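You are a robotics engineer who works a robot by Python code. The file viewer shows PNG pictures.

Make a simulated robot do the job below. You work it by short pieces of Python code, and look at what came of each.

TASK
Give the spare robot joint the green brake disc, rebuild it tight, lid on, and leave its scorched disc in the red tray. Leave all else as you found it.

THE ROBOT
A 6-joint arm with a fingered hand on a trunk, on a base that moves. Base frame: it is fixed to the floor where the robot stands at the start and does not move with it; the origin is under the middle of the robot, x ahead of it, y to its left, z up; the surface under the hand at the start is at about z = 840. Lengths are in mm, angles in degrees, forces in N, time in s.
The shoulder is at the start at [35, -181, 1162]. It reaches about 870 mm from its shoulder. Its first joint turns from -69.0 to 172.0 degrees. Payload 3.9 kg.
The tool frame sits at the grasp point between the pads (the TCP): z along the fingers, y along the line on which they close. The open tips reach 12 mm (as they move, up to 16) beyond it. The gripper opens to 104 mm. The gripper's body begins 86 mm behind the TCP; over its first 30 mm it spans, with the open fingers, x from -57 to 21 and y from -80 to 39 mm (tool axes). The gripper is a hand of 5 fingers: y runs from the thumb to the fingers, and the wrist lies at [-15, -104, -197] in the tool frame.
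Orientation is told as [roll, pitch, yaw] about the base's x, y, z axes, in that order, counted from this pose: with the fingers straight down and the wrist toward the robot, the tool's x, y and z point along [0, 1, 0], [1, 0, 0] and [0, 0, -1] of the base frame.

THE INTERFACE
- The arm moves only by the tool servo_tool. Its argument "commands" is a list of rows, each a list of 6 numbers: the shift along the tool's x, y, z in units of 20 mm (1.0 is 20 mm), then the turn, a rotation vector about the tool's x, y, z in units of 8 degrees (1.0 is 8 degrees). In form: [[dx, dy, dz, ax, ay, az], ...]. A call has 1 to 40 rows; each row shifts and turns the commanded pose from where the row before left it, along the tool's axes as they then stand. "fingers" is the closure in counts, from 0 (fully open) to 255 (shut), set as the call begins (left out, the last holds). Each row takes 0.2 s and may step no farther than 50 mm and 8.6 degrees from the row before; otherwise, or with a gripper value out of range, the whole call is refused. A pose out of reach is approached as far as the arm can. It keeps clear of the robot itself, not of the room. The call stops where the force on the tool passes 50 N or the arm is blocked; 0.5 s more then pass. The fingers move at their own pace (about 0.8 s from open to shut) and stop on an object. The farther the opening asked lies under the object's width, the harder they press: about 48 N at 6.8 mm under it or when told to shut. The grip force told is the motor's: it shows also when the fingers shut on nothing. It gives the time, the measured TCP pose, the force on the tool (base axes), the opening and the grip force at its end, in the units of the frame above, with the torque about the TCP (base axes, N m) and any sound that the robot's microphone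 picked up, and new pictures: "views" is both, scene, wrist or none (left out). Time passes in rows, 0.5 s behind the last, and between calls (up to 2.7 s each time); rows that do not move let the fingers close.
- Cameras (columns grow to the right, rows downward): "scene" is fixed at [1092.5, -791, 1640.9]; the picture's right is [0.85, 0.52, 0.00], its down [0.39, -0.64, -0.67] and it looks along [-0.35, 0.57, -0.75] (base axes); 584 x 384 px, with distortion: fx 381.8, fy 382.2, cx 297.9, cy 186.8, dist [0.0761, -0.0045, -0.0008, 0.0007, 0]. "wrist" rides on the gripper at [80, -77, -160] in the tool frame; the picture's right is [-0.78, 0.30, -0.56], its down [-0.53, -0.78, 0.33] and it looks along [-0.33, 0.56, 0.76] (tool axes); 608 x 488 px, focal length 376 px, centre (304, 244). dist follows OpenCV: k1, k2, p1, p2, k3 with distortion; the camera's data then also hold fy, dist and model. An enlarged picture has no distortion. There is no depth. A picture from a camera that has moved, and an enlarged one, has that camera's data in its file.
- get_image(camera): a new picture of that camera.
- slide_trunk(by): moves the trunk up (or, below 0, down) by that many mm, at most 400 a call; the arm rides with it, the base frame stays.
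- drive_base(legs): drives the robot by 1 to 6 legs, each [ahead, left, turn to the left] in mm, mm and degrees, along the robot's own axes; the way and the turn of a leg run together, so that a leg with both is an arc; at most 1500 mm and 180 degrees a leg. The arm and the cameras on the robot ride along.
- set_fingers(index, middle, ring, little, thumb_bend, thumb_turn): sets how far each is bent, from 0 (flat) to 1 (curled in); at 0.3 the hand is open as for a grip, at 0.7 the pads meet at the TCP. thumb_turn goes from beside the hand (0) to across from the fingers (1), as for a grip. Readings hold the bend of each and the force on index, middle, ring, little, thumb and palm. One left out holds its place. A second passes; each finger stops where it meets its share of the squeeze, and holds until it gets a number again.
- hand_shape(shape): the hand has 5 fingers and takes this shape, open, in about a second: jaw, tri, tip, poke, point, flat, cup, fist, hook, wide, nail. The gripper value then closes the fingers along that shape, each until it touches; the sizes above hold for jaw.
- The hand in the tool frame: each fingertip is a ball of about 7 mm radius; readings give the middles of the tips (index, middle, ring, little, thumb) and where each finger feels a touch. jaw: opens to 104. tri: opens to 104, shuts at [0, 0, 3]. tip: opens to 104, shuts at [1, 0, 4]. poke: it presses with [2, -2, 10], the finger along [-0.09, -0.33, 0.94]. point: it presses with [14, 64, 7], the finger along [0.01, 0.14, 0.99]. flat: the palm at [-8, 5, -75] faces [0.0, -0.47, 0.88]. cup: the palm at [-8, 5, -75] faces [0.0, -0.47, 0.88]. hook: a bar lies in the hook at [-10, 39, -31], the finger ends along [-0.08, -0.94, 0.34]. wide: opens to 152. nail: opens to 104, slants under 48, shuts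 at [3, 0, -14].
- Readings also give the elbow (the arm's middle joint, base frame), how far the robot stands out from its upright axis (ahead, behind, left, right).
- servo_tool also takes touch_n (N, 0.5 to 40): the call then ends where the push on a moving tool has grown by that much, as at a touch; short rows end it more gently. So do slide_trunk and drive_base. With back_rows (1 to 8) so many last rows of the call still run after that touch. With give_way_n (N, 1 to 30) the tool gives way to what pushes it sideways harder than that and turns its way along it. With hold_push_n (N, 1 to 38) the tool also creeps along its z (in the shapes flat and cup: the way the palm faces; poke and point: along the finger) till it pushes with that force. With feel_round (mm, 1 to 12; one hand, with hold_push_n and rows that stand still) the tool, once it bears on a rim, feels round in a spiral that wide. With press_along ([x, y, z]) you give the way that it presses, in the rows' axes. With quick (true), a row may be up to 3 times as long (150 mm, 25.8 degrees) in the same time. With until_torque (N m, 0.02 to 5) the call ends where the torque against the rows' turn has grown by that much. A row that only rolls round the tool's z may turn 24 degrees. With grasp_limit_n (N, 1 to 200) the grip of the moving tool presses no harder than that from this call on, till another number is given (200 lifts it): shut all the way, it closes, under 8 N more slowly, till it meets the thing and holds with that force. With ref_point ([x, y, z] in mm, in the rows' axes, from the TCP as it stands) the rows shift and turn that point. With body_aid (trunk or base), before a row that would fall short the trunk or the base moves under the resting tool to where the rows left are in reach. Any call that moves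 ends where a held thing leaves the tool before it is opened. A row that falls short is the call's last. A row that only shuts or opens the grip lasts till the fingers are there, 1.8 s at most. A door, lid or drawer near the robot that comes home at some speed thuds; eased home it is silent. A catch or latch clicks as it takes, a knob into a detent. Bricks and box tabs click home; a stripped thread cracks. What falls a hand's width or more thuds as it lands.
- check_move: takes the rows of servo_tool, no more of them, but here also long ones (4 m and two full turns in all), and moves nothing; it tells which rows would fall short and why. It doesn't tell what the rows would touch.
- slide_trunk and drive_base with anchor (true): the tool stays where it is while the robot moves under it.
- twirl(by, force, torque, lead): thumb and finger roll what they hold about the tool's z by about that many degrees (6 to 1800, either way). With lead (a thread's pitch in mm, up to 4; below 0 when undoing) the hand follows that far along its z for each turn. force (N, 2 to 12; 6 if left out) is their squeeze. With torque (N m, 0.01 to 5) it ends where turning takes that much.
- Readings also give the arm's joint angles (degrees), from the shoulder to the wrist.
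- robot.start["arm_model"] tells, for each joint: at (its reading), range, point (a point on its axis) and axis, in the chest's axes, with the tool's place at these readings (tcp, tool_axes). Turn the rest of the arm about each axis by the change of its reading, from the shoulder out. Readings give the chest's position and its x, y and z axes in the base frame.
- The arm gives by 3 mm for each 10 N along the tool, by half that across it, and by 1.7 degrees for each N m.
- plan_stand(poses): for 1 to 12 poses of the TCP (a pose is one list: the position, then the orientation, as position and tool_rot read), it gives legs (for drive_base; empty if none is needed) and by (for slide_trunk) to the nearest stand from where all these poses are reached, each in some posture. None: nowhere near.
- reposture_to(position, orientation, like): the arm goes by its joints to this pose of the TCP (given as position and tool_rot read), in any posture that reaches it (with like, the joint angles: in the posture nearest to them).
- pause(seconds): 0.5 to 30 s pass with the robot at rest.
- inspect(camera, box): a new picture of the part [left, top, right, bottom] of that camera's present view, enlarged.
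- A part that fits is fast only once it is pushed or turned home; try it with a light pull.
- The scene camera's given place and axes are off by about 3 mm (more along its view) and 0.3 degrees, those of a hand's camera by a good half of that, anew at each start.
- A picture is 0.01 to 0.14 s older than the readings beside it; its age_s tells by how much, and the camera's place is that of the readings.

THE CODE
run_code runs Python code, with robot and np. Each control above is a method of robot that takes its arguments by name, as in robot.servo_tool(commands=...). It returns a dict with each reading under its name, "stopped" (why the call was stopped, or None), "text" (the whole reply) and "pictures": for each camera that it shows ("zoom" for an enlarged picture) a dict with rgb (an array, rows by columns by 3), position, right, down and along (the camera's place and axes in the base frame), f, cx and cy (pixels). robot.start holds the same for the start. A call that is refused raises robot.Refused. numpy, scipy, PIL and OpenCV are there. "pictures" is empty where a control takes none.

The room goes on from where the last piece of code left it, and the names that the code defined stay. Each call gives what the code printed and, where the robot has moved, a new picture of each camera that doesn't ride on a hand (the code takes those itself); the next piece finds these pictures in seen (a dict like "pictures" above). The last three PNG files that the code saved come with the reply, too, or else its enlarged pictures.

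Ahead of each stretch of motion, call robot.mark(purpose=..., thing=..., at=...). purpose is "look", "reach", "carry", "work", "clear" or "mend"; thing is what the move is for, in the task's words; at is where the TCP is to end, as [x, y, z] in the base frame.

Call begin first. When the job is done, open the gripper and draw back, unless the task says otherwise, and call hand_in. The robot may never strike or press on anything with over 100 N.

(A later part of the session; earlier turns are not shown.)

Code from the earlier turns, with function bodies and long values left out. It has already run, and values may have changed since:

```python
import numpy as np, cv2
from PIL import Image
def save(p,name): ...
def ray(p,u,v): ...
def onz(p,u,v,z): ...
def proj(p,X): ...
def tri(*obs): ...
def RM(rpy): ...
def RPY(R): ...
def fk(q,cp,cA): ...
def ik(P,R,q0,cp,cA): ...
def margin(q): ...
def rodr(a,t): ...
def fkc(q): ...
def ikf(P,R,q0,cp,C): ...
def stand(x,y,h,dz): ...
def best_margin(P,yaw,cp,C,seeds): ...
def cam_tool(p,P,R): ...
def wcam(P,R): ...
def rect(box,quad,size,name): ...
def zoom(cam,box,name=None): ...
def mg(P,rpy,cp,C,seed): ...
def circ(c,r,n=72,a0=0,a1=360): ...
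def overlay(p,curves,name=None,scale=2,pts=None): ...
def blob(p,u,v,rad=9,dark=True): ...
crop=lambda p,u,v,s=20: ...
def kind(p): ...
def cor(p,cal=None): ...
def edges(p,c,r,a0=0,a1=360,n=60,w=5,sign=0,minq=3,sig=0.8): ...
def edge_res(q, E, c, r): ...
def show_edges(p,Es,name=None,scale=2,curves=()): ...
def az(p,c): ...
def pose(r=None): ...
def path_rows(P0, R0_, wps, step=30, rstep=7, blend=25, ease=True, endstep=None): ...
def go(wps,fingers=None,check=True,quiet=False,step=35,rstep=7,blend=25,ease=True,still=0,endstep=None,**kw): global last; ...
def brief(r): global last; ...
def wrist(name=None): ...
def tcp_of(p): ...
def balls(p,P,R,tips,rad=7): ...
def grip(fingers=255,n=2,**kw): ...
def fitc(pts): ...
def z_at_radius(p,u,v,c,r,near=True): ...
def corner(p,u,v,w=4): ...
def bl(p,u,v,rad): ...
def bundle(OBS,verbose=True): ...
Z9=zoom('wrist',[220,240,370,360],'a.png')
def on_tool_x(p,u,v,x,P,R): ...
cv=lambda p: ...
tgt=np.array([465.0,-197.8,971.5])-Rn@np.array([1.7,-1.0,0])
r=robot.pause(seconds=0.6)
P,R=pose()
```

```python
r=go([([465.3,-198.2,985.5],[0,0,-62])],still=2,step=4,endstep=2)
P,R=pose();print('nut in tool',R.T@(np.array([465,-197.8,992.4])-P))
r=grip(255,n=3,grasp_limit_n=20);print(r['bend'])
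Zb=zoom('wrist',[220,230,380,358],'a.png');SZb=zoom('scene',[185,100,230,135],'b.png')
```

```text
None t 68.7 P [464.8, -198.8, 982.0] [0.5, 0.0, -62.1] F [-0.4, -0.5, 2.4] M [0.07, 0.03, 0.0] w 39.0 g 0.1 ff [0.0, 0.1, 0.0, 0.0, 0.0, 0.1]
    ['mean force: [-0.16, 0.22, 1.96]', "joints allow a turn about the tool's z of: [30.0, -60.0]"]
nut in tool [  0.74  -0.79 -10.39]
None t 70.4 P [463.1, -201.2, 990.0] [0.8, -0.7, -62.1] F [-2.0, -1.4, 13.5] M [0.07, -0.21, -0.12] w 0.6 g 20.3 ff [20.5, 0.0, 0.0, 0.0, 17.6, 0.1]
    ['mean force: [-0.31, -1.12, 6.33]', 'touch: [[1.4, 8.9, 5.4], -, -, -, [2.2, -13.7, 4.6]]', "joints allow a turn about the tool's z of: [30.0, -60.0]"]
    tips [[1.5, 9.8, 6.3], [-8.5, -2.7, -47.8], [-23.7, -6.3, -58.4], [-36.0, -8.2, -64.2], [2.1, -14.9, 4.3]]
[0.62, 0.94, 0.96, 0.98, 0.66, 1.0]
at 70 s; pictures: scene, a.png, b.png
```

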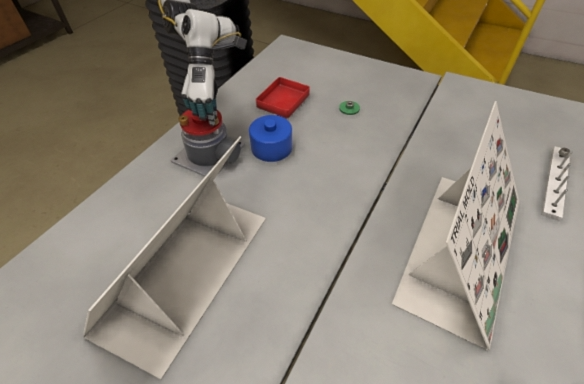

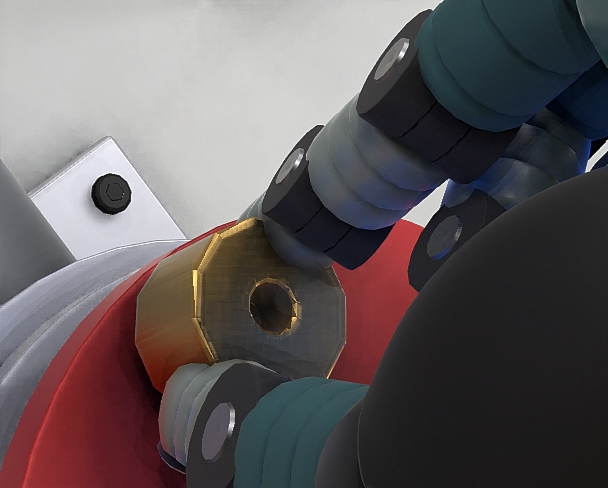

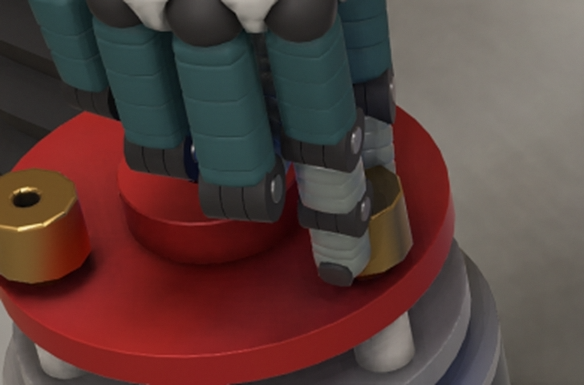

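```python
r=grip(170,n=4)
r=robot.servo_tool(commands=[[0,0,0.02,0,0,0],[0,0,0,0,0,0],[0,0,0,0,0,0]]);brief(r);print(r['fingertips'])
P,R=pose();print('nut in tool',R.T@(np.array([465,-197.8,992.4])-P))
```

```text
None t 73.5 P [465.6, -202.9, 993.1] [0.9, -0.8, -62.1] F [-0.2, -0.4, 0.9] M [0.01, 0.03, 0.01] w 35.2 g 0.0 ff [0.0, 0.0, 0.1, 0.0, 0.1, 0.0]
    ['mean force: [0.86, 0.14, 2.29]', "joints allow a turn about the tool's z of: [30.0, -60.0]"]
    tips [[0.1, 23.7, 4.9], [-8.7, -4.2, -46.8], [-25.0, -6.0, -56.6], [-35.9, -7.9, -62.2], [-0.3, -25.8, 3.0]]
None t 74.2 P [464.0, -198.8, 983.5] [0.5, -0.1, -62.1] F [-0.3, 0.5, 0.9] M [0.0, 0.0, 0.0] w 35.3 g 0.0 ff [0.0, 0.0, 0.1, 0.1, 0.0, 0.1]
    ['mean force: [-0.07, 0.27, 0.14]', "joints allow a turn about the tool's z of: [30.0, -70.0]"]
[[0.1, 23.7, 4.9], [-8.7, -4.2, -46.8], [-25.1, -6.8, -55.0], [-35.9, -7.9, -62.2], [-0.3, -25.8, 3.0]]
nut in tool [ 1.43 -0.4  -8.89]
at 74 s; pictures: scene
```

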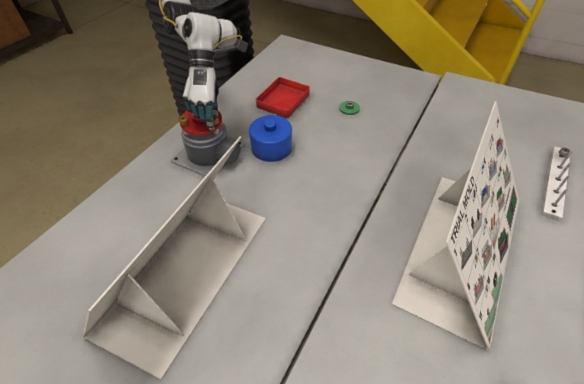

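```python
robot.mark(purpose='work',thing='first brass nut',at=[465,-198,988])
r=robot.twirl(by=-180,force=10,lead=-1.5);brief(r);print(r['fingertips'],r['bend'])
Z16=zoom('wrist',[220,230,380,358],'a.png');SZ16=zoom('scene',[185,100,230,135],'b.png')
```

```text
the grip shut on nothing t 77.2 P [468.8, -200.0, 1005.9] [1.2, -0.5, -62.0] F [4.2, -4.1, 6.7] M [-0.02, -0.09, -0.05] w 0.0 g 9.7 ff [0.0, 0.0, 0.0, 0.0, 0.1, 0.0]
    ['mean force: [0.2, 0.02, 10.29]', 'fingers rolled: 0.0', 'strokes: 0', 'stopped: the grip shut on nothing']
[[2.0, 2.4, 4.3], [-8.7, -4.2, -46.8], [-24.5, -6.3, -55.3], [-35.9, -7.9, -62.2], [-1.1, -7.3, 2.6]] [0.69, 0.93, 0.95, 0.96, 0.7, 1.0]
at 78 s; pictures: scene, a.png, b.png
```

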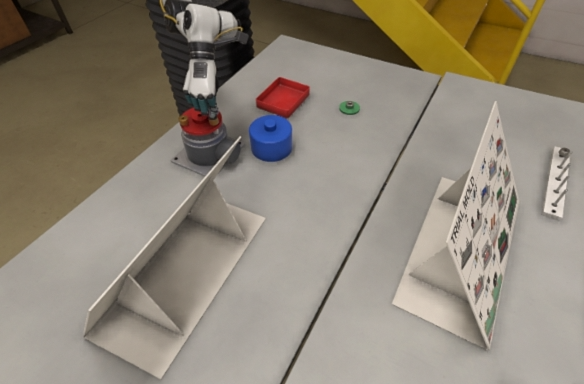

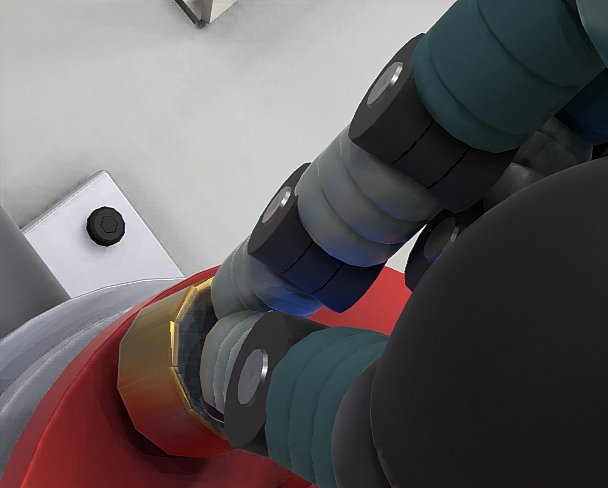

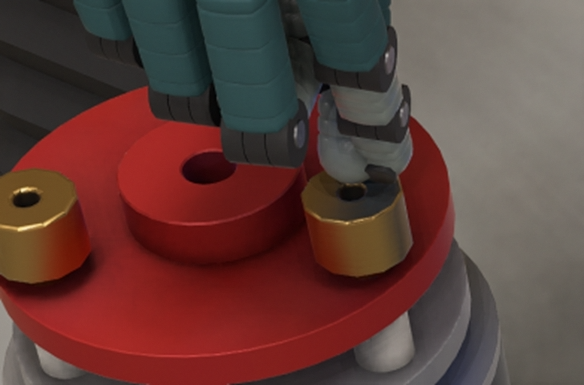

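```python
robot.mark(purpose='mend',thing='first brass nut',at=[465,-197.8,984])
r=go([([465.3,-198.2,1008],[0,0,-62])],fingers=165,still=2,step=4,endstep=2)
r=go([([465.0,-197.8,985.5],[0,0,-62])],still=1,step=6,endstep=2)
P,R=pose();print('nut in tool',R.T@(np.array([465,-197.8,992.4])-P))
r=robot.servo_tool(commands=[[0,0,0.015,0,0,0]]*6,fingers=255,grasp_limit_n=10);brief(r);print(r['fingertips'],r['bend'])
Z16=zoom('wrist',[220,230,380,358],'a.png');SZ16=zoom('scene',[185,100,230,135],'b.png')
```

```text
None t 79.0 P [464.9, -195.6, 1002.2] [-0.1, 0.2, -62.0] F [-0.1, 1.0, 0.5] M [0.02, -0.02, -0.02] w 37.7 g 0.0 ff [0.0, 0.1, 0.0, 0.1, 0.0, 0.0]
    ['mean force: [0.02, -0.16, 0.05]', "joints allow a turn about the tool's z of: [30.0, -70.0]"]
None t 80.0 P [466.2, -197.5, 986.9] [-0.1, -0.1, -61.9] F [-0.1, -0.6, -0.2] M [0.02, -0.02, 0.03] w 37.4 g 0.1 ff [0.0, 0.0, 0.0, 0.1, 0.0, 0.0]
    ["joints allow a turn about the tool's z of: [30.0, -70.0]"]
nut in tool [-1.21 -0.29 -5.5 ]
None t 82.8 P [464.6, -198.9, 993.4] [0.2, -0.7, -62.2] F [-1.9, -0.9, 12.1] M [0.09, -0.04, -0.01] w 6.5 g 9.8 ff [10.4, 0.0, 0.0, 0.0, 9.4, 0.0]
    ['touch: [[0.3, 11.2, 4.9], -, -, -, [1.2, -12.3, 4.5]]', "joints allow a turn about the tool's z of: [30.0, -70.0]"]
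[[1.0, 12.1, 4.8], [-7.5, -2.1, -54.5], [-24.8, -7.4, -64.4], [-37.3, -5.9, -68.1], [0.1, -15.3, 3.4]] [0.64, 0.98, 1.0, 1.0, 0.66, 1.0]
at 83 s; pictures: scene, a.png, b.png
```

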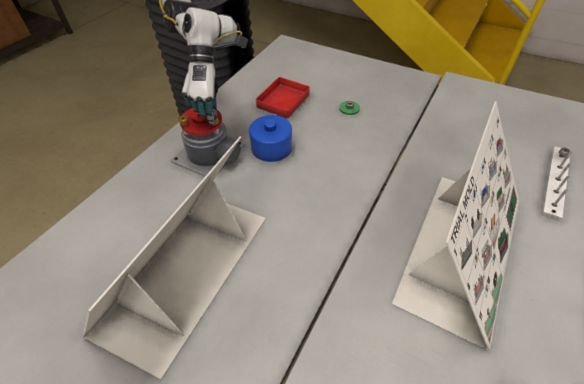

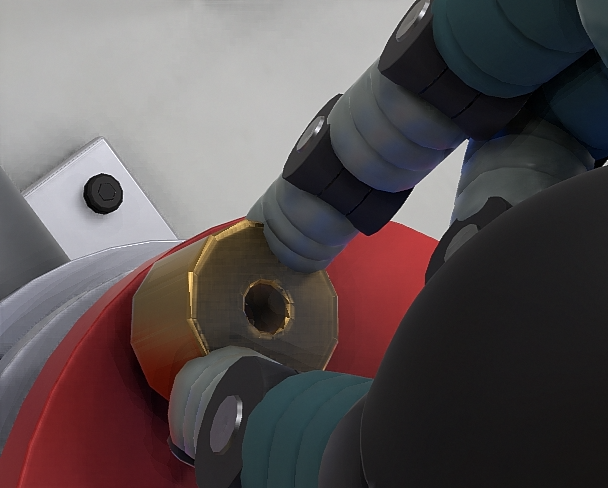

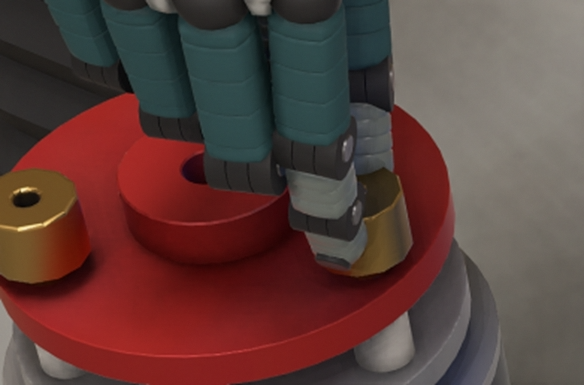

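```python
robot.mark(purpose='work',thing='first brass nut',at=[465,-198,992])
r=robot.twirl(by=-180,force=10,lead=-1.5);brief(r);print(r['fingertips'],r['bend'])
Z17=zoom('wrist',[220,230,380,358],'a.png');SZ17=zoom('scene',[185,100,230,135],'b.png')
```

```text
the grip shut on nothing t 84.8 P [466.0, -200.4, 1005.5] [0.2, -0.1, -62.1] F [0.4, 0.7, 0.0] M [-0.01, 0.0, -0.02] w 0.0 g 9.8 ff [0.0, 0.0, 0.1, 0.0, 0.1, 0.1]
    ['mean force: [0.61, 0.23, 11.87]', 'fingers rolled: 0.0', 'strokes: 0', 'stopped: the grip shut on nothing']
[[2.1, 0.4, 2.7], [-8.7, -2.8, -51.1], [-25.6, -7.8, -59.6], [-36.3, -7.9, -65.1], [-3.8, -5.3, 2.6]] [0.71, 0.95, 0.98, 0.99, 0.7, 1.0]
at 85 s; pictures: scene, a.png, b.png
```

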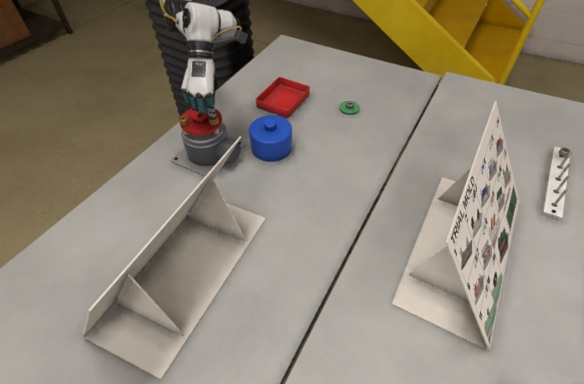

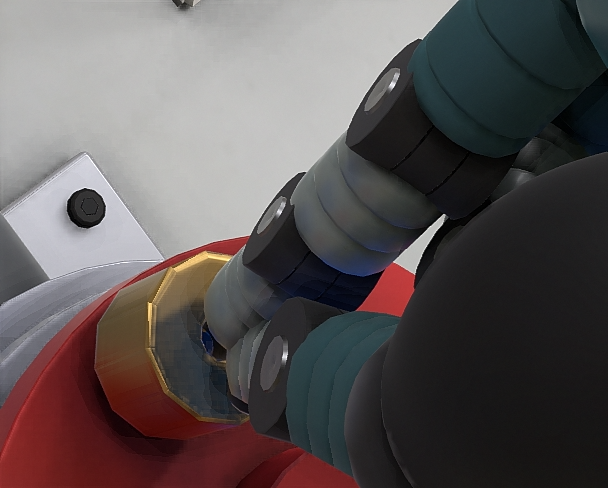

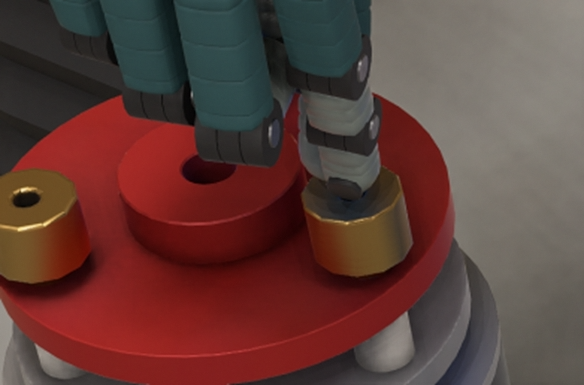

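```python
robot.mark(purpose='mend',thing='first brass nut',at=[465,-197.8,985])
r=go([([465.3,-198.2,1008],[0,0,-70])],fingers=168,still=1,step=4,endstep=2)
r=go([([465.0,-197.8,990],[0,0,-86]),([465.0,-197.8,984],None)],still=1,step=6,endstep=2)
P,R=pose();print('nut in tool',R.T@(np.array([465,-197.8,992.4])-P))
SZa=zoom('scene',[185,100,230,135]);Za=zoom('wrist',[220,230,380,358],'a.png')
r=robot.servo_tool(commands=[[0,0,0.015,0,0,0]]*5,fingers=255,grasp_limit_n=20);brief(r);print(r['fingertips'],r['bend'])
robot.mark(purpose='work',thing='first brass nut',at=[465,-198,990])
r=robot.servo_tool(commands=[[0,0,0,0,0,-0.75]]*8);brief(r);print(r['fingertips'],r['bend'])
Z17=zoom('wrist',[220,230,380,358],'b.png');SZ17=zoom('scene',[185,100,230,135],'c.png')
```

```text
None t 86.5 P [464.7, -199.2, 1008.8] [0.2, -0.3, -70.0] F [-0.6, 0.3, -0.6] M [0.0, 0.0, -0.05] w 35.2 g 0.2 ff [0.0, 0.0, 0.0, 0.1, 0.0, 0.0]
    ["joints allow a turn about the tool's z of: [30.0, -70.0]"]
None t 87.9 P [465.2, -195.2, 983.7] [-0.1, 0.1, -85.9] F [-0.5, 0.4, 0.0] M [0.02, -0.03, 0.0] w 35.6 g 0.0 ff [0.1, 0.0, 0.1, 0.1, 0.0, 0.0]
    ["joints allow a turn about the tool's z of: [10.0, -90.0]"]
nut in tool [-0.4   2.56 -8.7 ]
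None t 90.0 P [455.4, -208.7, 990.9] [-0.1, -0.8, -86.7] F [-9.2, -31.9, 9.1] M [-0.22, 0.13, -0.12] w 6.6 g 19.5 ff [0.0, 0.1, 0.0, 0.1, 0.1, 0.0]
    ["joints allow a turn about the tool's z of: [10.0, -90.0]"]
[[3.1, 0.0, 0.8], [-8.5, -0.7, -49.6], [-23.9, -6.7, -59.2], [-36.4, -8.5, -64.8], [-5.2, 10.4, -5.0]] [0.73, 0.94, 0.97, 0.99, 0.79, 1.0]
stopped in row 1: the held thing left the tool; the commanded pose is now the measured one t 90.8 P [457.7, -210.9, 996.1] [-0.2, -0.4, -86.9] F [-3.1, 1.1, 7.5] M [-0.01, 0.0, -0.09] w 2.3 g 20.2 ff [0.0, 0.0, 0.0, 0.0, 0.1, 0.1]
    ["joints allow a turn about the tool's z of: [10.0, -90.0]", 'stopped in row 1: the held thing left the tool; the commanded pose is now the measured one']
[[5.3, -12.1, -6.2], [-9.6, 0.7, -53.6], [-25.3, -7.1, -60.1], [-35.5, -7.2, -66.6], [-3.7, 12.5, -6.5]] [0.77, 0.96, 0.98, 0.99, 0.81, 1.0]
at 91 s; pictures: scene, a.png, b.png, c.png
```

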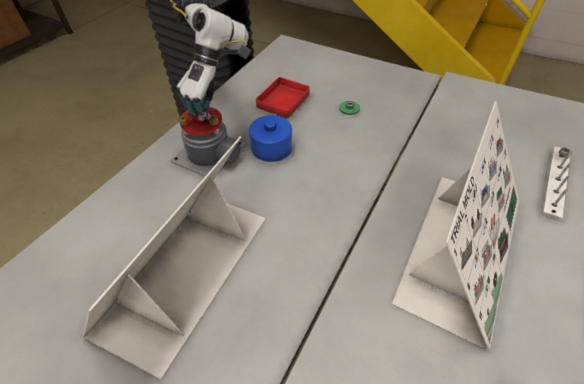

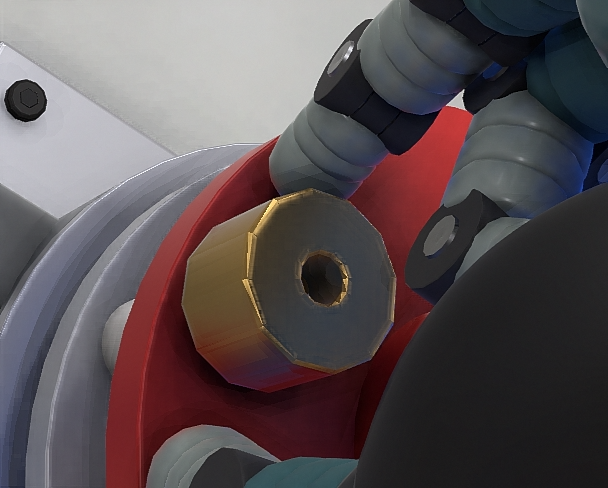

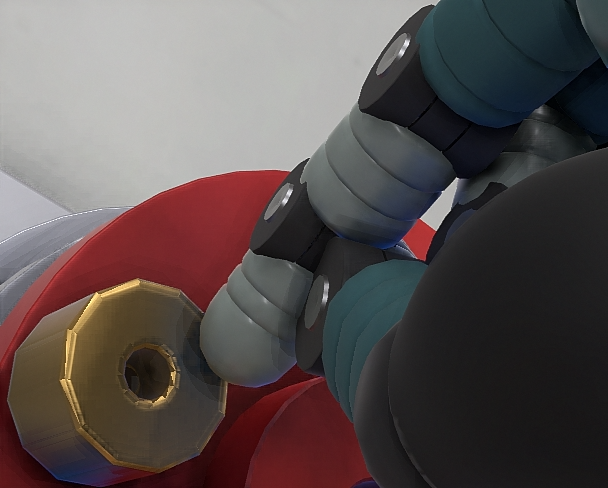

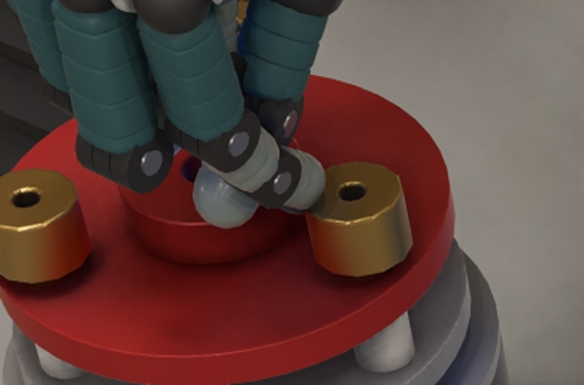

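```python
robot.mark(purpose='mend',thing='first brass nut',at=[465,-197.8,985])
r=go([([457,-211,1010],None)],step=6,endstep=4)
r=robot.hand_shape(shape='tri');last=r
r=go([([465,-197.8,1003],[0,0,-86]),([465.0,-197.8,986],None)],fingers=160,step=5,endstep=2,still=2,blend=8);print(r['fingertips'])
P,R=pose();print('nut in tool',R.T@(np.array([465,-197.8,992.4])-P))
SZa=zoom('scene',[185,100,230,135],'b.png');Za=zoom('wrist',[220,230,380,358],'a.png')
```

```text
None t 91.9 P [454.0, -210.5, 1005.4] [-0.3, -0.4, -86.9] F [-0.6, 0.1, 0.0] M [-0.02, 0.0, 0.0] w 0.0 g 19.9 ff [0.0, 0.0, 0.0, 0.0, 0.0, 0.0]
    ["joints allow a turn about the tool's z of: [10.0, -90.0]"]
None t 95.7 P [467.5, -199.2, 986.3] [0.1, -0.2, -85.8] F [-0.5, 0.2, 0.1] M [-0.02, -0.03, 0.02] w 38.1 g 0.0 ff [0.0, 0.0, 0.0, 0.0, 0.0, 0.0]
    ['mean force: [-0.17, 0.13, -0.12]', "joints allow a turn about the tool's z of: [10.0, -90.0]"]
[[9.1, 26.5, 4.3], [-9.2, 26.8, 3.8], [-25.2, -7.4, -54.5], [-35.8, -7.6, -61.3], [0.2, -27.7, 2.8]]
nut in tool [-2.38 -1.56 -6.11]
at 96 s; pictures: scene, b.png, a.png
```

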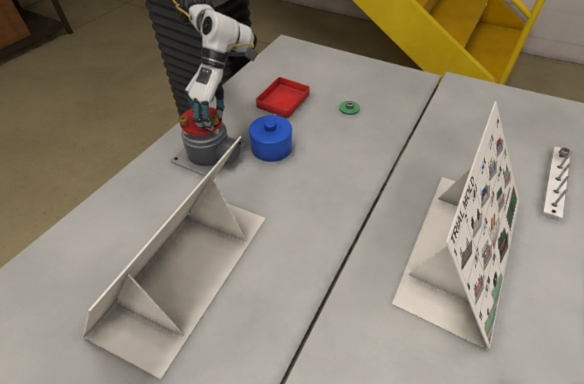

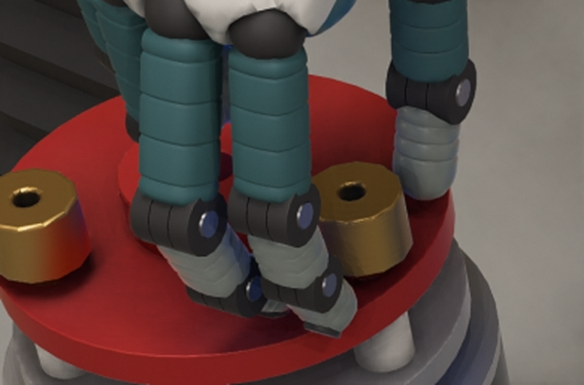

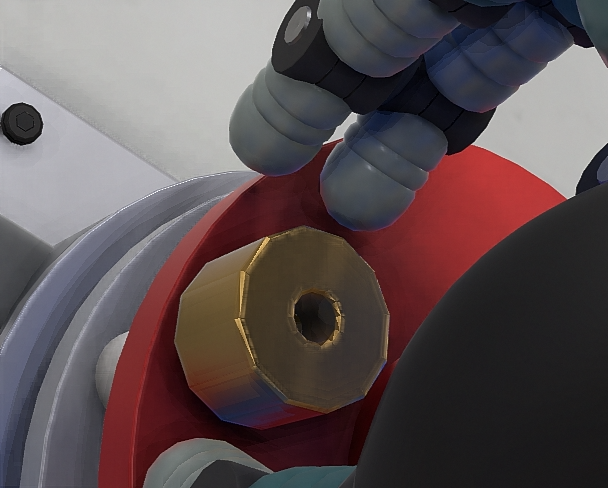

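```python
r=go([([465.3,-197.8,985.5],None)],step=1.5,endstep=1.5,still=1)
P,R=pose();print('nut in tool',R.T@(np.array([465,-197.8,992.4])-P))
r=robot.servo_tool(commands=[[0,0,0.005,0,0,0]]*5,fingers=255,grasp_limit_n=12);brief(r);print(r['fingertips'],r['bend'])
P,R=pose();print('nut in tool',R.T@(np.array([465,-197.8,992.4])-P))
SZa=zoom('scene',[185,100,230,135],'b.png');Za=zoom('wrist',[220,230,380,358],'a.png')
```

```text
None t 96.4 P [464.7, -197.5, 983.6] [0.1, -0.2, -85.8] F [0.6, 0.5, -0.6] M [0.01, 0.01, 0.04] w 38.1 g 0.0 ff [0.1, 0.0, 0.0, 0.1, 0.0, 0.0]
    ["joints allow a turn about the tool's z of: [10.0, -90.0]"]
nut in tool [ 0.29  0.35 -8.8 ]
None t 98.5 P [455.3, -200.0, 993.4] [-0.1, -0.8, -86.2] F [-22.5, 5.1, 23.6] M [-0.15, 0.29, 0.51] w 0.8 g 12.1 ff [7.4, 0.0, 0.0, 0.1, 14.7, 0.0]
    ['touch: [[12.4, 9.9, 5.7], -, -, -, [-2.9, -2.8, 0.6]]', "joints allow a turn about the tool's z of: [10.0, -90.0]"]
[[12.0, 12.5, 5.8], [-9.0, 0.1, -0.5], [-24.6, -7.5, -60.7], [-35.6, -7.0, -66.1], [-2.9, -3.8, 0.5]] [0.61, 0.73, 0.98, 0.99, 0.74, 1.0]
nut in tool [ 9.83 -1.57  0.96]
at 99 s; pictures: scene, b.png, a.png
```

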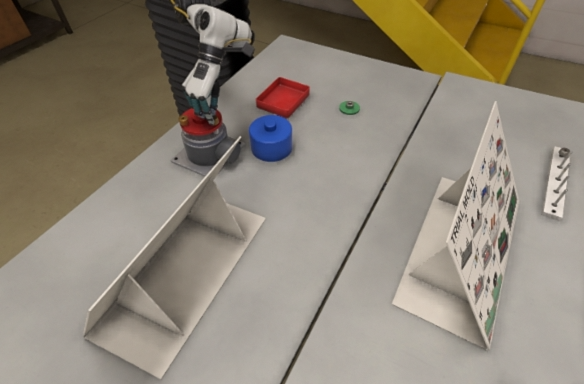

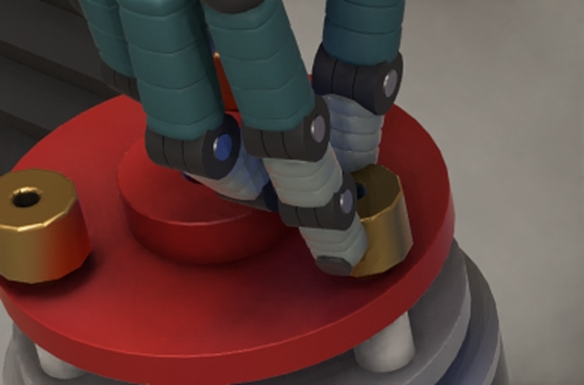

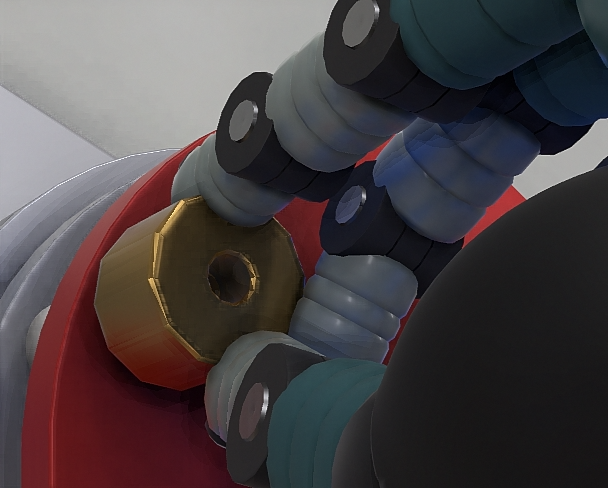

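```python
r=grip(140,n=3)
r=robot.servo_tool(commands=[[0,0,-0.02,0,0,0],[0,0,0,0,0,0],[0,0,0,0,0,0]]);brief(r);print(r['fingertips'])
P,R=pose();print('nut in tool',R.T@(np.array([465,-197.8,992.4])-P))
SZa=zoom('scene',[200,110,225,129],'b.png');Za=zoom('wrist',[255,275,335,345],'a.png')
```

```text
None t 101.4 P [459.1, -200.1, 991.3] [-0.2, -0.8, -86.0] F [0.8, -0.4, 0.3] M [-0.01, 0.03, 0.01] w 48.2 g 0.0 ff [0.0, 0.0, 0.0, 0.0, 0.0, 0.0]
    ['mean force: [-0.51, -3.34, 5.66]', "joints allow a turn about the tool's z of: [10.0, -90.0]"]
    tips [[10.0, 31.2, 4.2], [-8.3, 31.0, 4.8], [-25.7, -7.0, -55.4], [-35.9, -8.7, -61.7], [0.3, -32.3, 2.6]]
None t 102.1 P [463.2, -197.6, 983.6] [0.1, -0.4, -85.9] F [-0.5, 0.2, 0.4] M [0.02, 0.01, 0.01] w 48.2 g 0.0 ff [0.0, 0.0, 0.1, 0.0, 0.1, 0.0]
    ['mean force: [0.15, 0.01, -0.13]', "joints allow a turn about the tool's z of: [10.0, -90.0]"]
[[10.0, 31.2, 4.2], [-8.3, 31.0, 4.8], [-25.7, -7.0, -55.4], [-35.9, -8.7, -61.7], [0.3, -32.3, 2.6]]
nut in tool [ 1.8   0.39 -8.79]
at 102 s; pictures: scene, b.png, a.png
```

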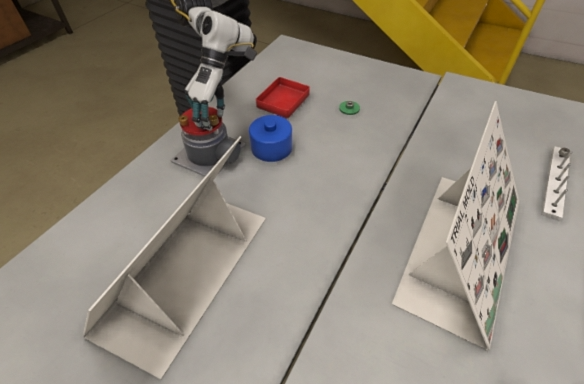

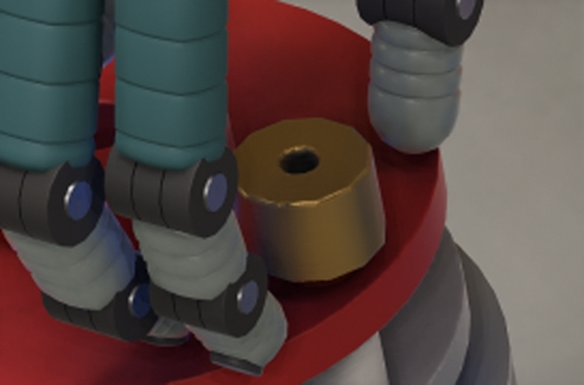

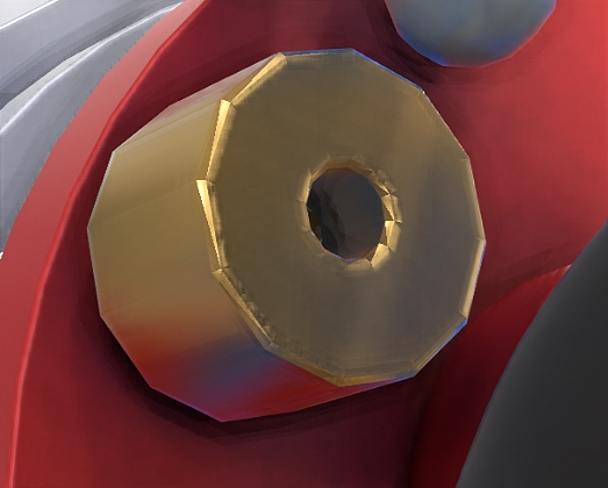

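```python
NA=np.array([465,-197.8,992.4])
def rep(r):
    P,R=pose(r);t=np.array(r['fingertips'][4]);T_=P+R@t
    print('P',P,'thumb',t,'r',round(np.hypot(*(T_-NA)[:2]),1),'z',round(T_[2],1),'nut',R.T@(NA-P),'Ft',R.T@np.array(r.get('mean force',r['ft_force'])),'M',R.T@np.array(r['moment']),'ff',r['finger forces'],r.get('touch'))
for rows in ([[0.025,0.2,0,0,0,0]]*3,[[0,0.075,0,0,0,0]]*2,[[0,0.075,0,0,0,0]]*2,[[0,0.1,0,0,0,0]]*2):
    r=robot.servo_tool(commands=rows+[[0]*6]*3);last=r;rep(r)
SZa=zoom('scene',[200,110,225,129],'b.png');Za=zoom('wrist',[220,230,380,358],'a.png')
```

```text
P [ 468.4 -208.4  985.5] thumb [  0.3 -32.3   2.6] r 21.7 z 982.8 nut [ -2.65 -10.8   -6.92] Ft [-0.04  0.36 -0.26] M [-0.01  0.01 -0.02] ff [0.0, 0.1, 0.0, 0.0, 0.0, 0.0] None
P [ 467.6 -211.1  985. ] thumb [  0.7 -31.9   2.8] r 18.6 z 982.1 nut [ -1.67 -13.42  -7.45] Ft [ 0.45 -0.77  0.19] M [0.02 0.   0.06] ff [0.1, 0.0, 0.0, 0.0, 1.6, 0.0] [None, None, None, None, [-1.6, -26.6, 2.7]]
P [ 468.8 -213.2  984.9] thumb [  1.3 -33.1   2.9] r 17.9 z 981.9 nut [ -2.7  -15.61  -7.53] Ft [ 2.05 -3.46 -0.78] M [ 0.04 -0.02  0.04] ff [0.0, 0.1, 0.1, 0.0, 4.7, 0.0] [None, None, None, None, [-1.2, -26.8, 2.5]]
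P [ 468.8 -215.4  985.3] thumb [ -0.4 -34.2   1.9] r 16.5 z 983.4 nut [ -2.54 -17.82  -7.11] Ft [ 3.11 -7.99 -2.02] M [ 0.09 -0.02  0.12] ff [0.0, 0.0, 0.1, 0.0, 9.2, 0.1] [None, None, None, None, [-2.6, -29.7, 2.5]]
at 108 s; pictures: scene, b.png, a.png
```

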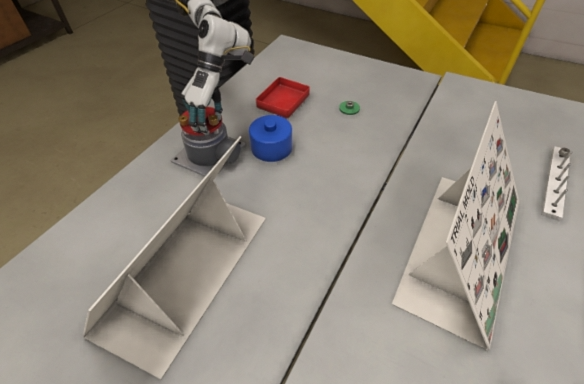

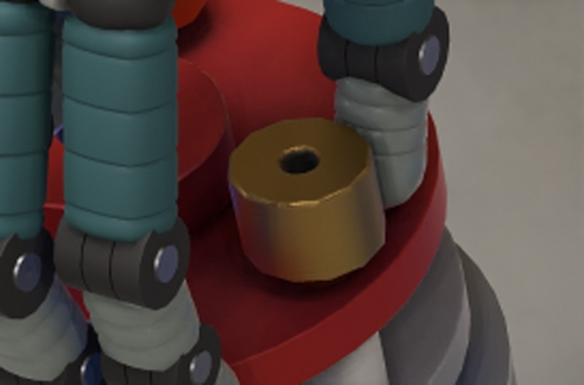

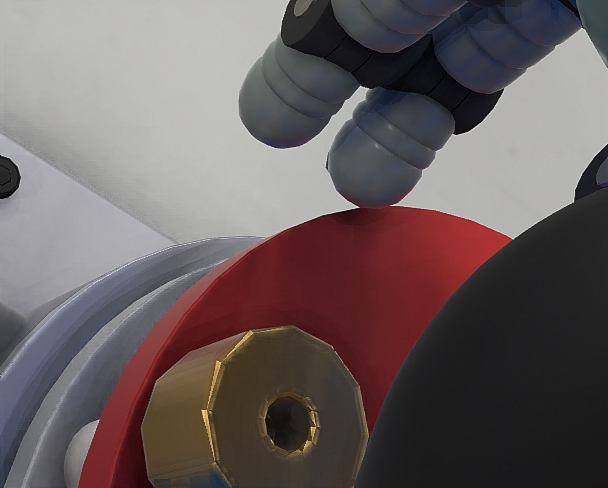

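```python
r=robot.servo_tool(commands=[[-0.02,-0.3,0,0,0,0]]*3+[[0]*6]*1);last=r;rep(r)
r=robot.servo_tool(commands=[[0]*6]*4,fingers=182);last=r;rep(r);print(r['grip_width'],r['fingertips'])
for rows in ([[0,0.1,0,0,0,0]]*3,[[0,0.075,0,0,0,0]]*2,[[0,0.075,0,0,0,0]]*2):
    r=robot.servo_tool(commands=rows+[[0]*6]*3);last=r;rep(r)
SZa=zoom('scene',[200,110,225,129],'b.png');Za=zoom('wrist',[220,230,380,358],'a.png')
```

```text
P [ 463.  -201.   984.5] thumb [ -1.1 -26.    2.1] r 23.2 z 982.3 nut [ 2.21 -3.03 -7.91] Ft [-0.43 -1.03 -0.6 ] M [-0.04 -0.03 -0.  ] ff [0.0, 0.1, 0.0, 0.1, 0.0, 0.0] None
P [ 463.8 -201.3  984.2] thumb [ -0.1 -22.6   3.2] r 19.2 z 981.0 nut [ 1.44 -3.4  -8.21] Ft [-0.12 -0.48 -0.06] M [-0.01 -0.   -0.  ] ff [0.0, 0.0, 0.0, 0.1, 0.5, 0.1] [None, None, None, None, [1.3, -16.3, 2.9]]
29.6 [[9.5, 22.6, 4.5], [-9.0, 21.7, 4.6], [-25.7, -7.0, -55.4], [-36.7, -8.4, -62.5], [-0.1, -22.6, 3.2]]
P [ 466.5 -204.1  985.8] thumb [ -1.5 -25.3   2.2] r 18.9 z 983.6 nut [-1.07 -6.38 -6.61] Ft [-0.53 -3.58  0.51] M [ 0.   -0.01  0.03] ff [0.0, 0.0, 0.0, 0.0, 5.0, 0.0] [None, None, None, None, [-1.1, -19.2, 3.2]]
P [ 466.9 -204.7  985.7] thumb [ -0.1 -25.7   3.2] r 18.7 z 982.5 nut [-1.4  -7.02 -6.7 ] Ft [-0.5  -9.56 -0.16] M [0.05 0.02 0.01] ff [0.0, 0.1, 0.0, 0.1, 10.4, 0.0] [None, None, None, None, [-1.0, -20.9, 3.3]]
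P [ 467.3 -206.1  984.7] thumb [  0.  -24.4   2.6] r 16.0 z 982.2 nut [-1.66 -8.48 -7.67] Ft [ -1.06 -14.97  -1.14] M [ 0.07 -0.02  0.02] ff [0.0, 0.0, 0.1, 0.1, 14.9, 0.0] [None, None, None, None, [-1.8, -20.7, 2.9]]
at 117 s; pictures: scene, b.png, a.png
```

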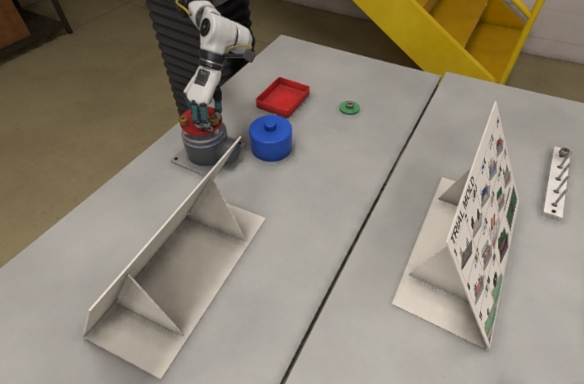

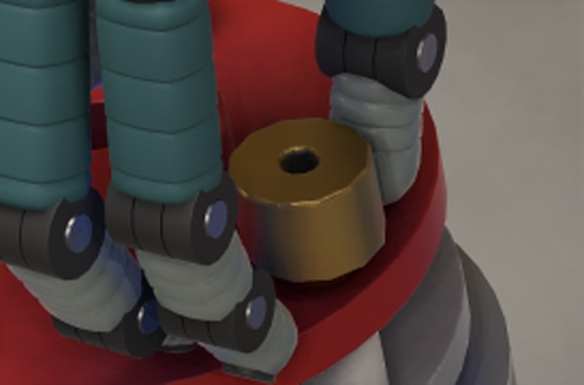

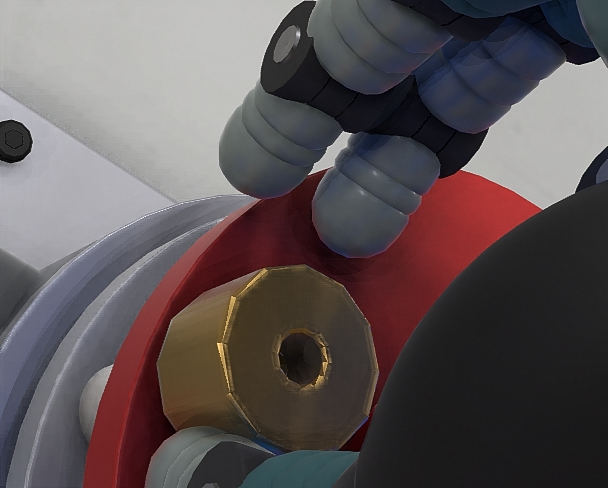

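```python
def rep(r,ks=(0,1,4)):
    P,R=pose(r);s=''
    for k in ks:
        t=np.array(r['fingertips'][k]);T_=P+R@t;d=T_-NA
        s+=' f%d%s r%.1f az%.0f z%.1f'%(k,t,np.hypot(*d[:2]),np.degrees(np.arctan2(d[1],d[0])),T_[2])
    print('P',P,'nut',R.T@(NA-P),'w',r['grip_width'],'Ft',R.T@np.array(r.get('mean force',r['ft_force'])),'M',R.T@np.array(r['moment']),'\n   ',s,'\n    ff',r['finger forces'],r.get('touch'))
for rows in ([[0,-0.2,0,0,0,0]]*4,[[0,-0.075,0,0,0,0]]*2,[[0,-0.075,0,0,0,0]]*2,[[0,-0.075,0,0,0,0]]*2):
    r=robot.servo_tool(commands=rows+[[0]*6]*3);last=r;rep(r)
SZa=zoom('scene',[200,110,225,129],'b.png');Za=zoom('wrist',[220,230,380,358],'a.png')
```

```text
P [ 465.2 -195.9  985.1] nut [-0.32  1.91 -7.29] w 27.4 Ft [ 0.9  -6.38  1.84] M [0.01 0.   0.05] 
     f0[ 9.5 22.6  4.5] r23.0 az-61 z980.7 f1[-9.  21.7  4.6] r21.6 az-109 z980.6 f4[  1.2 -16.1   1.7] r18.0 az89 z983.3 
    ff [0.0, 0.0, 0.0, 0.1, 3.2, 0.0] [None, None, None, None, [-0.6, -10.6, 2.0]]
P [ 464.9 -194.2  985.9] nut [-0.16  3.63 -6.48] w 29.6 Ft [-0.32 -0.11 -0.05] M [ 0.02 -0.02 -0.  ] 
     f0[ 9.5 22.6  4.5] r21.3 az-59 z981.5 f1[-9.  21.7  4.6] r20.2 az-112 z981.4 f4[ -0.8 -21.2   3.8] r24.8 az96 z982.0 
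    ff [0.1, 0.0, 0.0, 0.0, 0.0, 0.0] None
P [ 464.1 -191.   984.3] nut [ 0.41  6.89 -8.06] w 30.0 Ft [ 0.25  0.63 -0.18] M [-0.04  0.01  0.02] 
     f0[ 9.5 22.6  4.5] r18.2 az-56 z979.9 f1[-8.1 21.6  4.2] r17.1 az-116 z980.2 f4[ -0.8 -21.2   3.8] r28.1 az97 z980.4 
    ff [0.5, 0.3, 0.0, 0.0, 0.1, 0.0] [[6.1, 17.1, 3.9], [-6.3, 15.3, 4.5], None, None, None]
P [ 464.4 -189.5  984.8] nut [ 0.02  8.37 -7.54] w 30.5 Ft [ 0.35  4.28 -0.14] M [-0.03  0.02 -0.03] 
     f0[ 8.3 23.2  3.6] r17.0 az-57 z981.4 f1[-9.  22.8  4.9] r17.1 az-118 z980.1 f4[ -0.8 -21.2   3.8] r29.5 az96 z980.9 
    ff [2.9, 2.6, 0.0, 0.1, 0.0, 0.0] [[6.5, 19.3, 3.7], [-6.6, 17.6, 4.6], None, None, None]
at 123 s; pictures: scene, b.png, a.png
```

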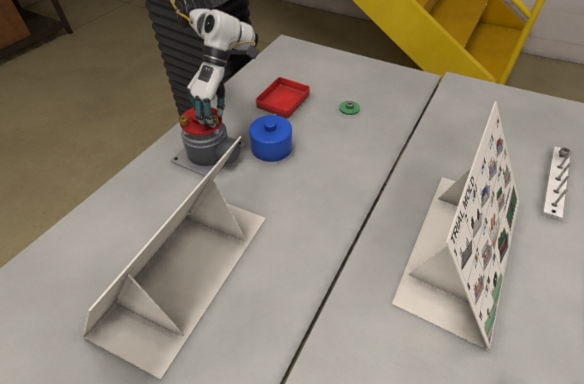

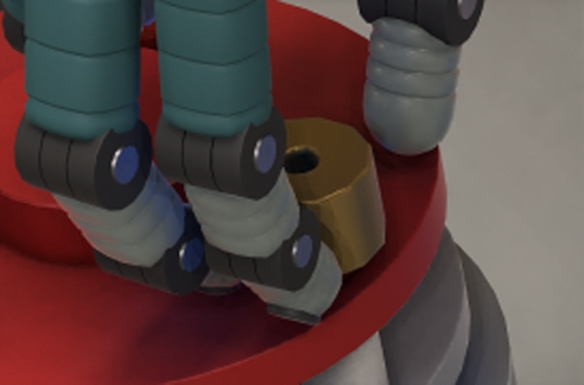

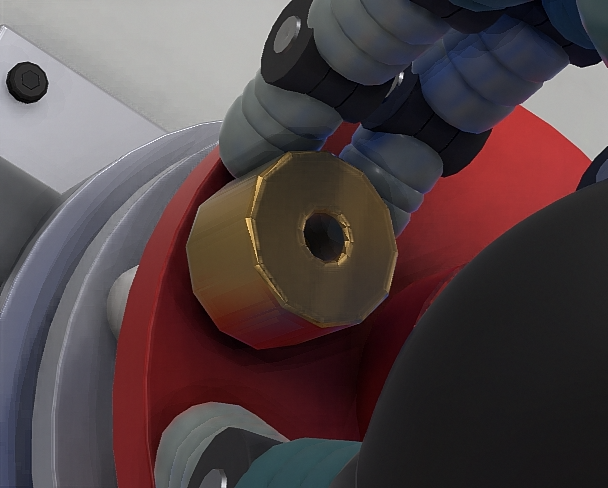

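```python
r=robot.servo_tool(commands=[[0,0.1,0,0,0,0]]*3+[[0]*6]*2);last=r;rep(r)
for f in (196,206):
    r=robot.servo_tool(commands=[[0]*6]*4,fingers=f,grasp_limit_n=8);last=r;print(f,r['grip_force']);rep(r)
SZa=zoom('scene',[200,110,225,129],'b.png');Za=zoom('wrist',[220,230,380,358],'a.png')
```

```text
P [ 464.6 -193.3  985.7] nut [ 0.09  4.55 -6.68] w 29.4 Ft [-0.02  2.12  0.92] M [-0.01 -0.    0.01] 
     f0[ 8.1 20.5  3.8] r17.9 az-59 z982.0 f1[-8.7 19.5  3.7] r17.4 az-116 z982.1 f4[ -0.8 -21.2   3.8] r25.7 az96 z981.8 
    ff [0.8, 0.8, 0.0, 0.1, 0.0, 0.1] [[5.0, 14.9, 3.0], [-6.9, 14.8, 3.8], None, None, None]
196 0.0
P [ 464.9 -194.1  985.8] nut [-0.16  3.73 -6.58] w 24.8 Ft [ 0.09  2.11 -0.05] M [ 0.01 -0.01  0.02] 
     f0[ 9.3 18.6  4. ] r17.7 az-54 z981.9 f1[-8.3 19.3  3.7] r17.6 az-114 z982.2 f4[  0.2 -17.3   1.7] r21.0 az93 z984.0 
    ff [0.9, 1.7, 0.1, 0.0, 0.1, 0.1] [[5.6, 14.1, 4.0], [-6.3, 14.5, 3.8], None, None, None]
206 8.1
P [ 465.2 -194.   985.7] nut [-0.46  3.81 -6.68] w 21.8 Ft [-0.19  2.66 -0.26] M [-0.02 -0.07 -0.  ] 
     f0[ 8.7 18.2  4.3] r17.1 az-54 z981.5 f1[-8.7 19.4  4.3] r17.7 az-114 z981.5 f4[  0.7 -13.1   1.6] r16.9 az90 z984.0 
    ff [2.9, 4.4, 0.1, 0.1, 4.0, 0.0] [[5.4, 14.4, 4.6], [-7.0, 13.6, 3.5], None, None, [-0.3, -8.2, 1.8]]
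at 127 s; pictures: scene, b.png, a.png
```

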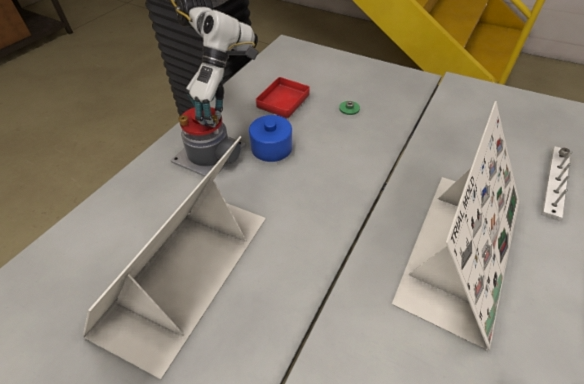

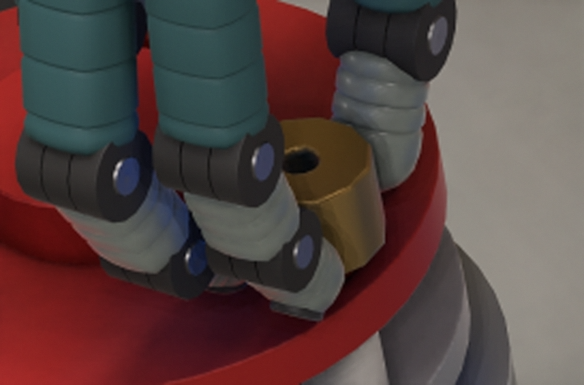

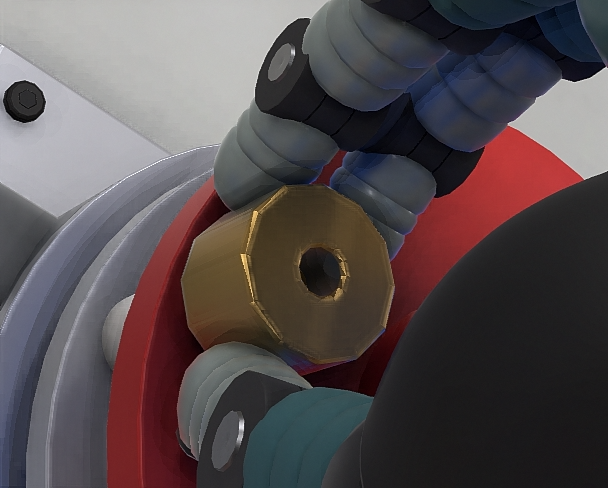

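```python
r=robot.servo_tool(commands=[[0]*6]*3,fingers=222,grasp_limit_n=18);last=r;print(r['grip_force']);rep(r)
P,R=pose()
if abs(r['ft_force'][2])<6 and r['finger forces'][4]>5:
    robot.mark(purpose='work',thing='first brass nut',at=[465,-198,986])
    n=R.T@(NA-P)
    r=robot.servo_tool(commands=[[0,0,0,0,0,-0.6]]*4+[[0]*6]*2,ref_point=[float(n[0]),float(n[1]),0]);last=r;brief(r);rep(r)
SZb=zoom('scene',[200,110,225,129],'b.png');Zb=zoom('wrist',[220,230,380,358],'a.png')
```

```text
18.1
P [ 465.4 -194.1  985.6] nut [-0.65  3.7  -6.78] w 20.3 Ft [0.31 3.27 0.05] M [-0.03  0.01  0.  ] 
     f0[ 7.9 16.5  4.2] r15.4 az-52 z981.5 f1[-9.3 17.8  3.6] r16.6 az-118 z982.1 f4[  1.3 -12.5   1.9] r16.3 az87 z983.6 
    ff [8.2, 9.9, 0.0, 0.0, 14.0, 0.1] [[7.3, 13.1, 4.1], [-7.4, 13.9, 3.9], None, None, [-0.5, -6.9, 1.6]]
None t 129.7 P [463.5, -194.3, 985.6] [-0.5, -0.3, -66.9] F [-0.1, -2.0, 1.4] M [-0.02, 0.0, -0.14] w 20.2 g 18.2 ff [8.0, 9.9, 0.1, 0.0, 16.2, 0.0]
    ['mean force: [-1.05, -2.29, 0.18]', 'touch: [[8.4, 13.9, 4.5], [-6.8, 12.9, 4.6], -, -, [2.0, -8.8, 1.2]]', "joints allow a turn about the tool's z of: [30.0, -70.0]"]
P [ 463.5 -194.3  985.6] nut [-0.05  3.84 -6.78] w 20.2 Ft [-1.87  1.7  -0.15] M [-0.02 -0.01  0.14] 
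     f0[ 9.1 17.8  3.9] r16.7 az-34 z981.7 f1[-8.9 17.2  3.6] r16.1 az-101 z982.2 f4[  3.2 -13.5   1.5] r17.6 az103 z984.0 
    ff [8.0, 9.9, 0.1, 0.0, 16.2, 0.0] [[8.4, 13.9, 4.5], [-6.8, 12.9, 4.6], None, None, [2.0, -8.8, 1.2]]
at 130 s; pictures: scene, b.png, a.png
```

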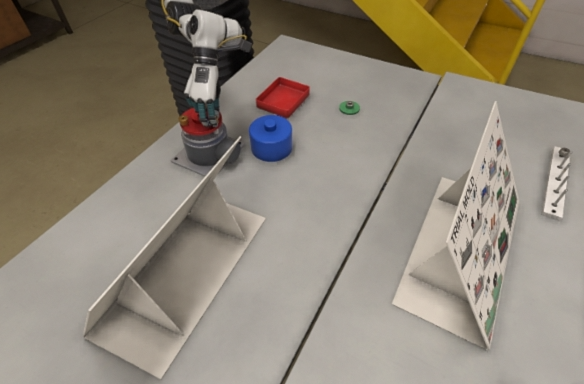

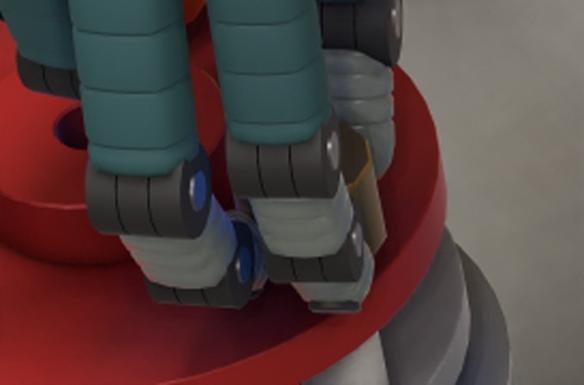

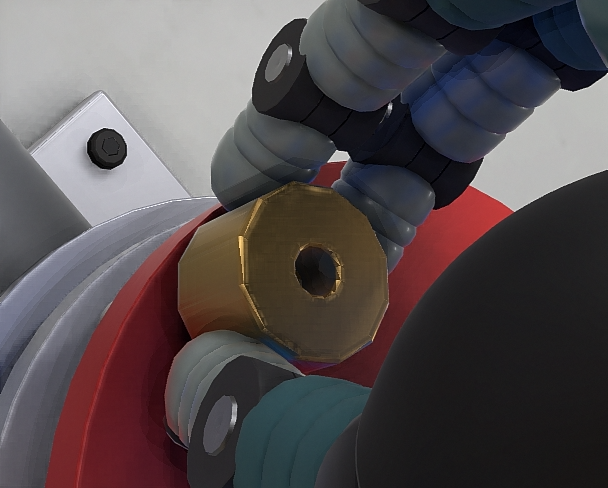

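```python
def phase(p,c,verts,z=992):
    C_=onz(cor(p),*c,z+.4);out=[]
    for v in verts:
        d=onz(cor(p),*v,z)-C_;out.append(np.degrees(np.arctan2(d[1],d[0]))%30)
    return C_,np.array(out)
print(phase(Z9,(332,281),[(252,241),(251,292),(272,342),(405,313),(402,262)]))
print(phase(Za,(321,271),[(256,212),(243,255),(258,308),(381,333),(394,286)]))
print(phase(Zb,(319,270),[(261,196),(242,236),(247,290),(273,338),(364,349),(389,307)]))
```

```text
(array([ 465.06, -198.57,  992.4 ]), array([1.56, 2.3 , 3.8 , 6.1 , 8.64]))
(array([ 465.92, -197.16,  992.4 ]), array([21.43, 22.52, 27.74, 19.69, 23.81]))
(array([ 465.53, -197.66,  992.4 ]), array([29.5 ,  0.26,  4.72,  8.92, 21.9 , 28.13]))
at 130 s; pictures: none, as the robot has not moved
```

```python
def rectify(p,c,half=16,n=400):
    g=np.linspace(half,-half,n);X,Y=np.meshgrid(g,g,indexing='ij')
    uv=proj(cor(p),np.c_[c[0]+X.ravel(),c[1]+Y.ravel(),np.full(n*n,c[2])]).astype(np.float32).reshape(n,n,2)
    return cv2.remap(p['rgb'],uv[...,0],uv[...,1],cv2.INTER_CUBIC)
def spokes(im,step=30):
    im=im.copy();n=im.shape[0];h=n//2
    for a in range(0,360,step):
        d=np.array([-np.sin(np.radians(a)),-np.cos(np.radians(a))])
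        cv2.line(im,tuple((h+d*h*.78).astype(int)),tuple((h+d*h*.98).astype(int)),(0,255,255),1)
    return im
ims=[spokes(rectify(p,onz(cor(p),*c,992.2))) for p,c in ((Z9,(328,281)),(Za,(317,271)),(Zb,(315,272)))]
Image.fromarray(np.hstack(ims)).save('a.png')
```

```text
at 130 s; pictures: a.png
```

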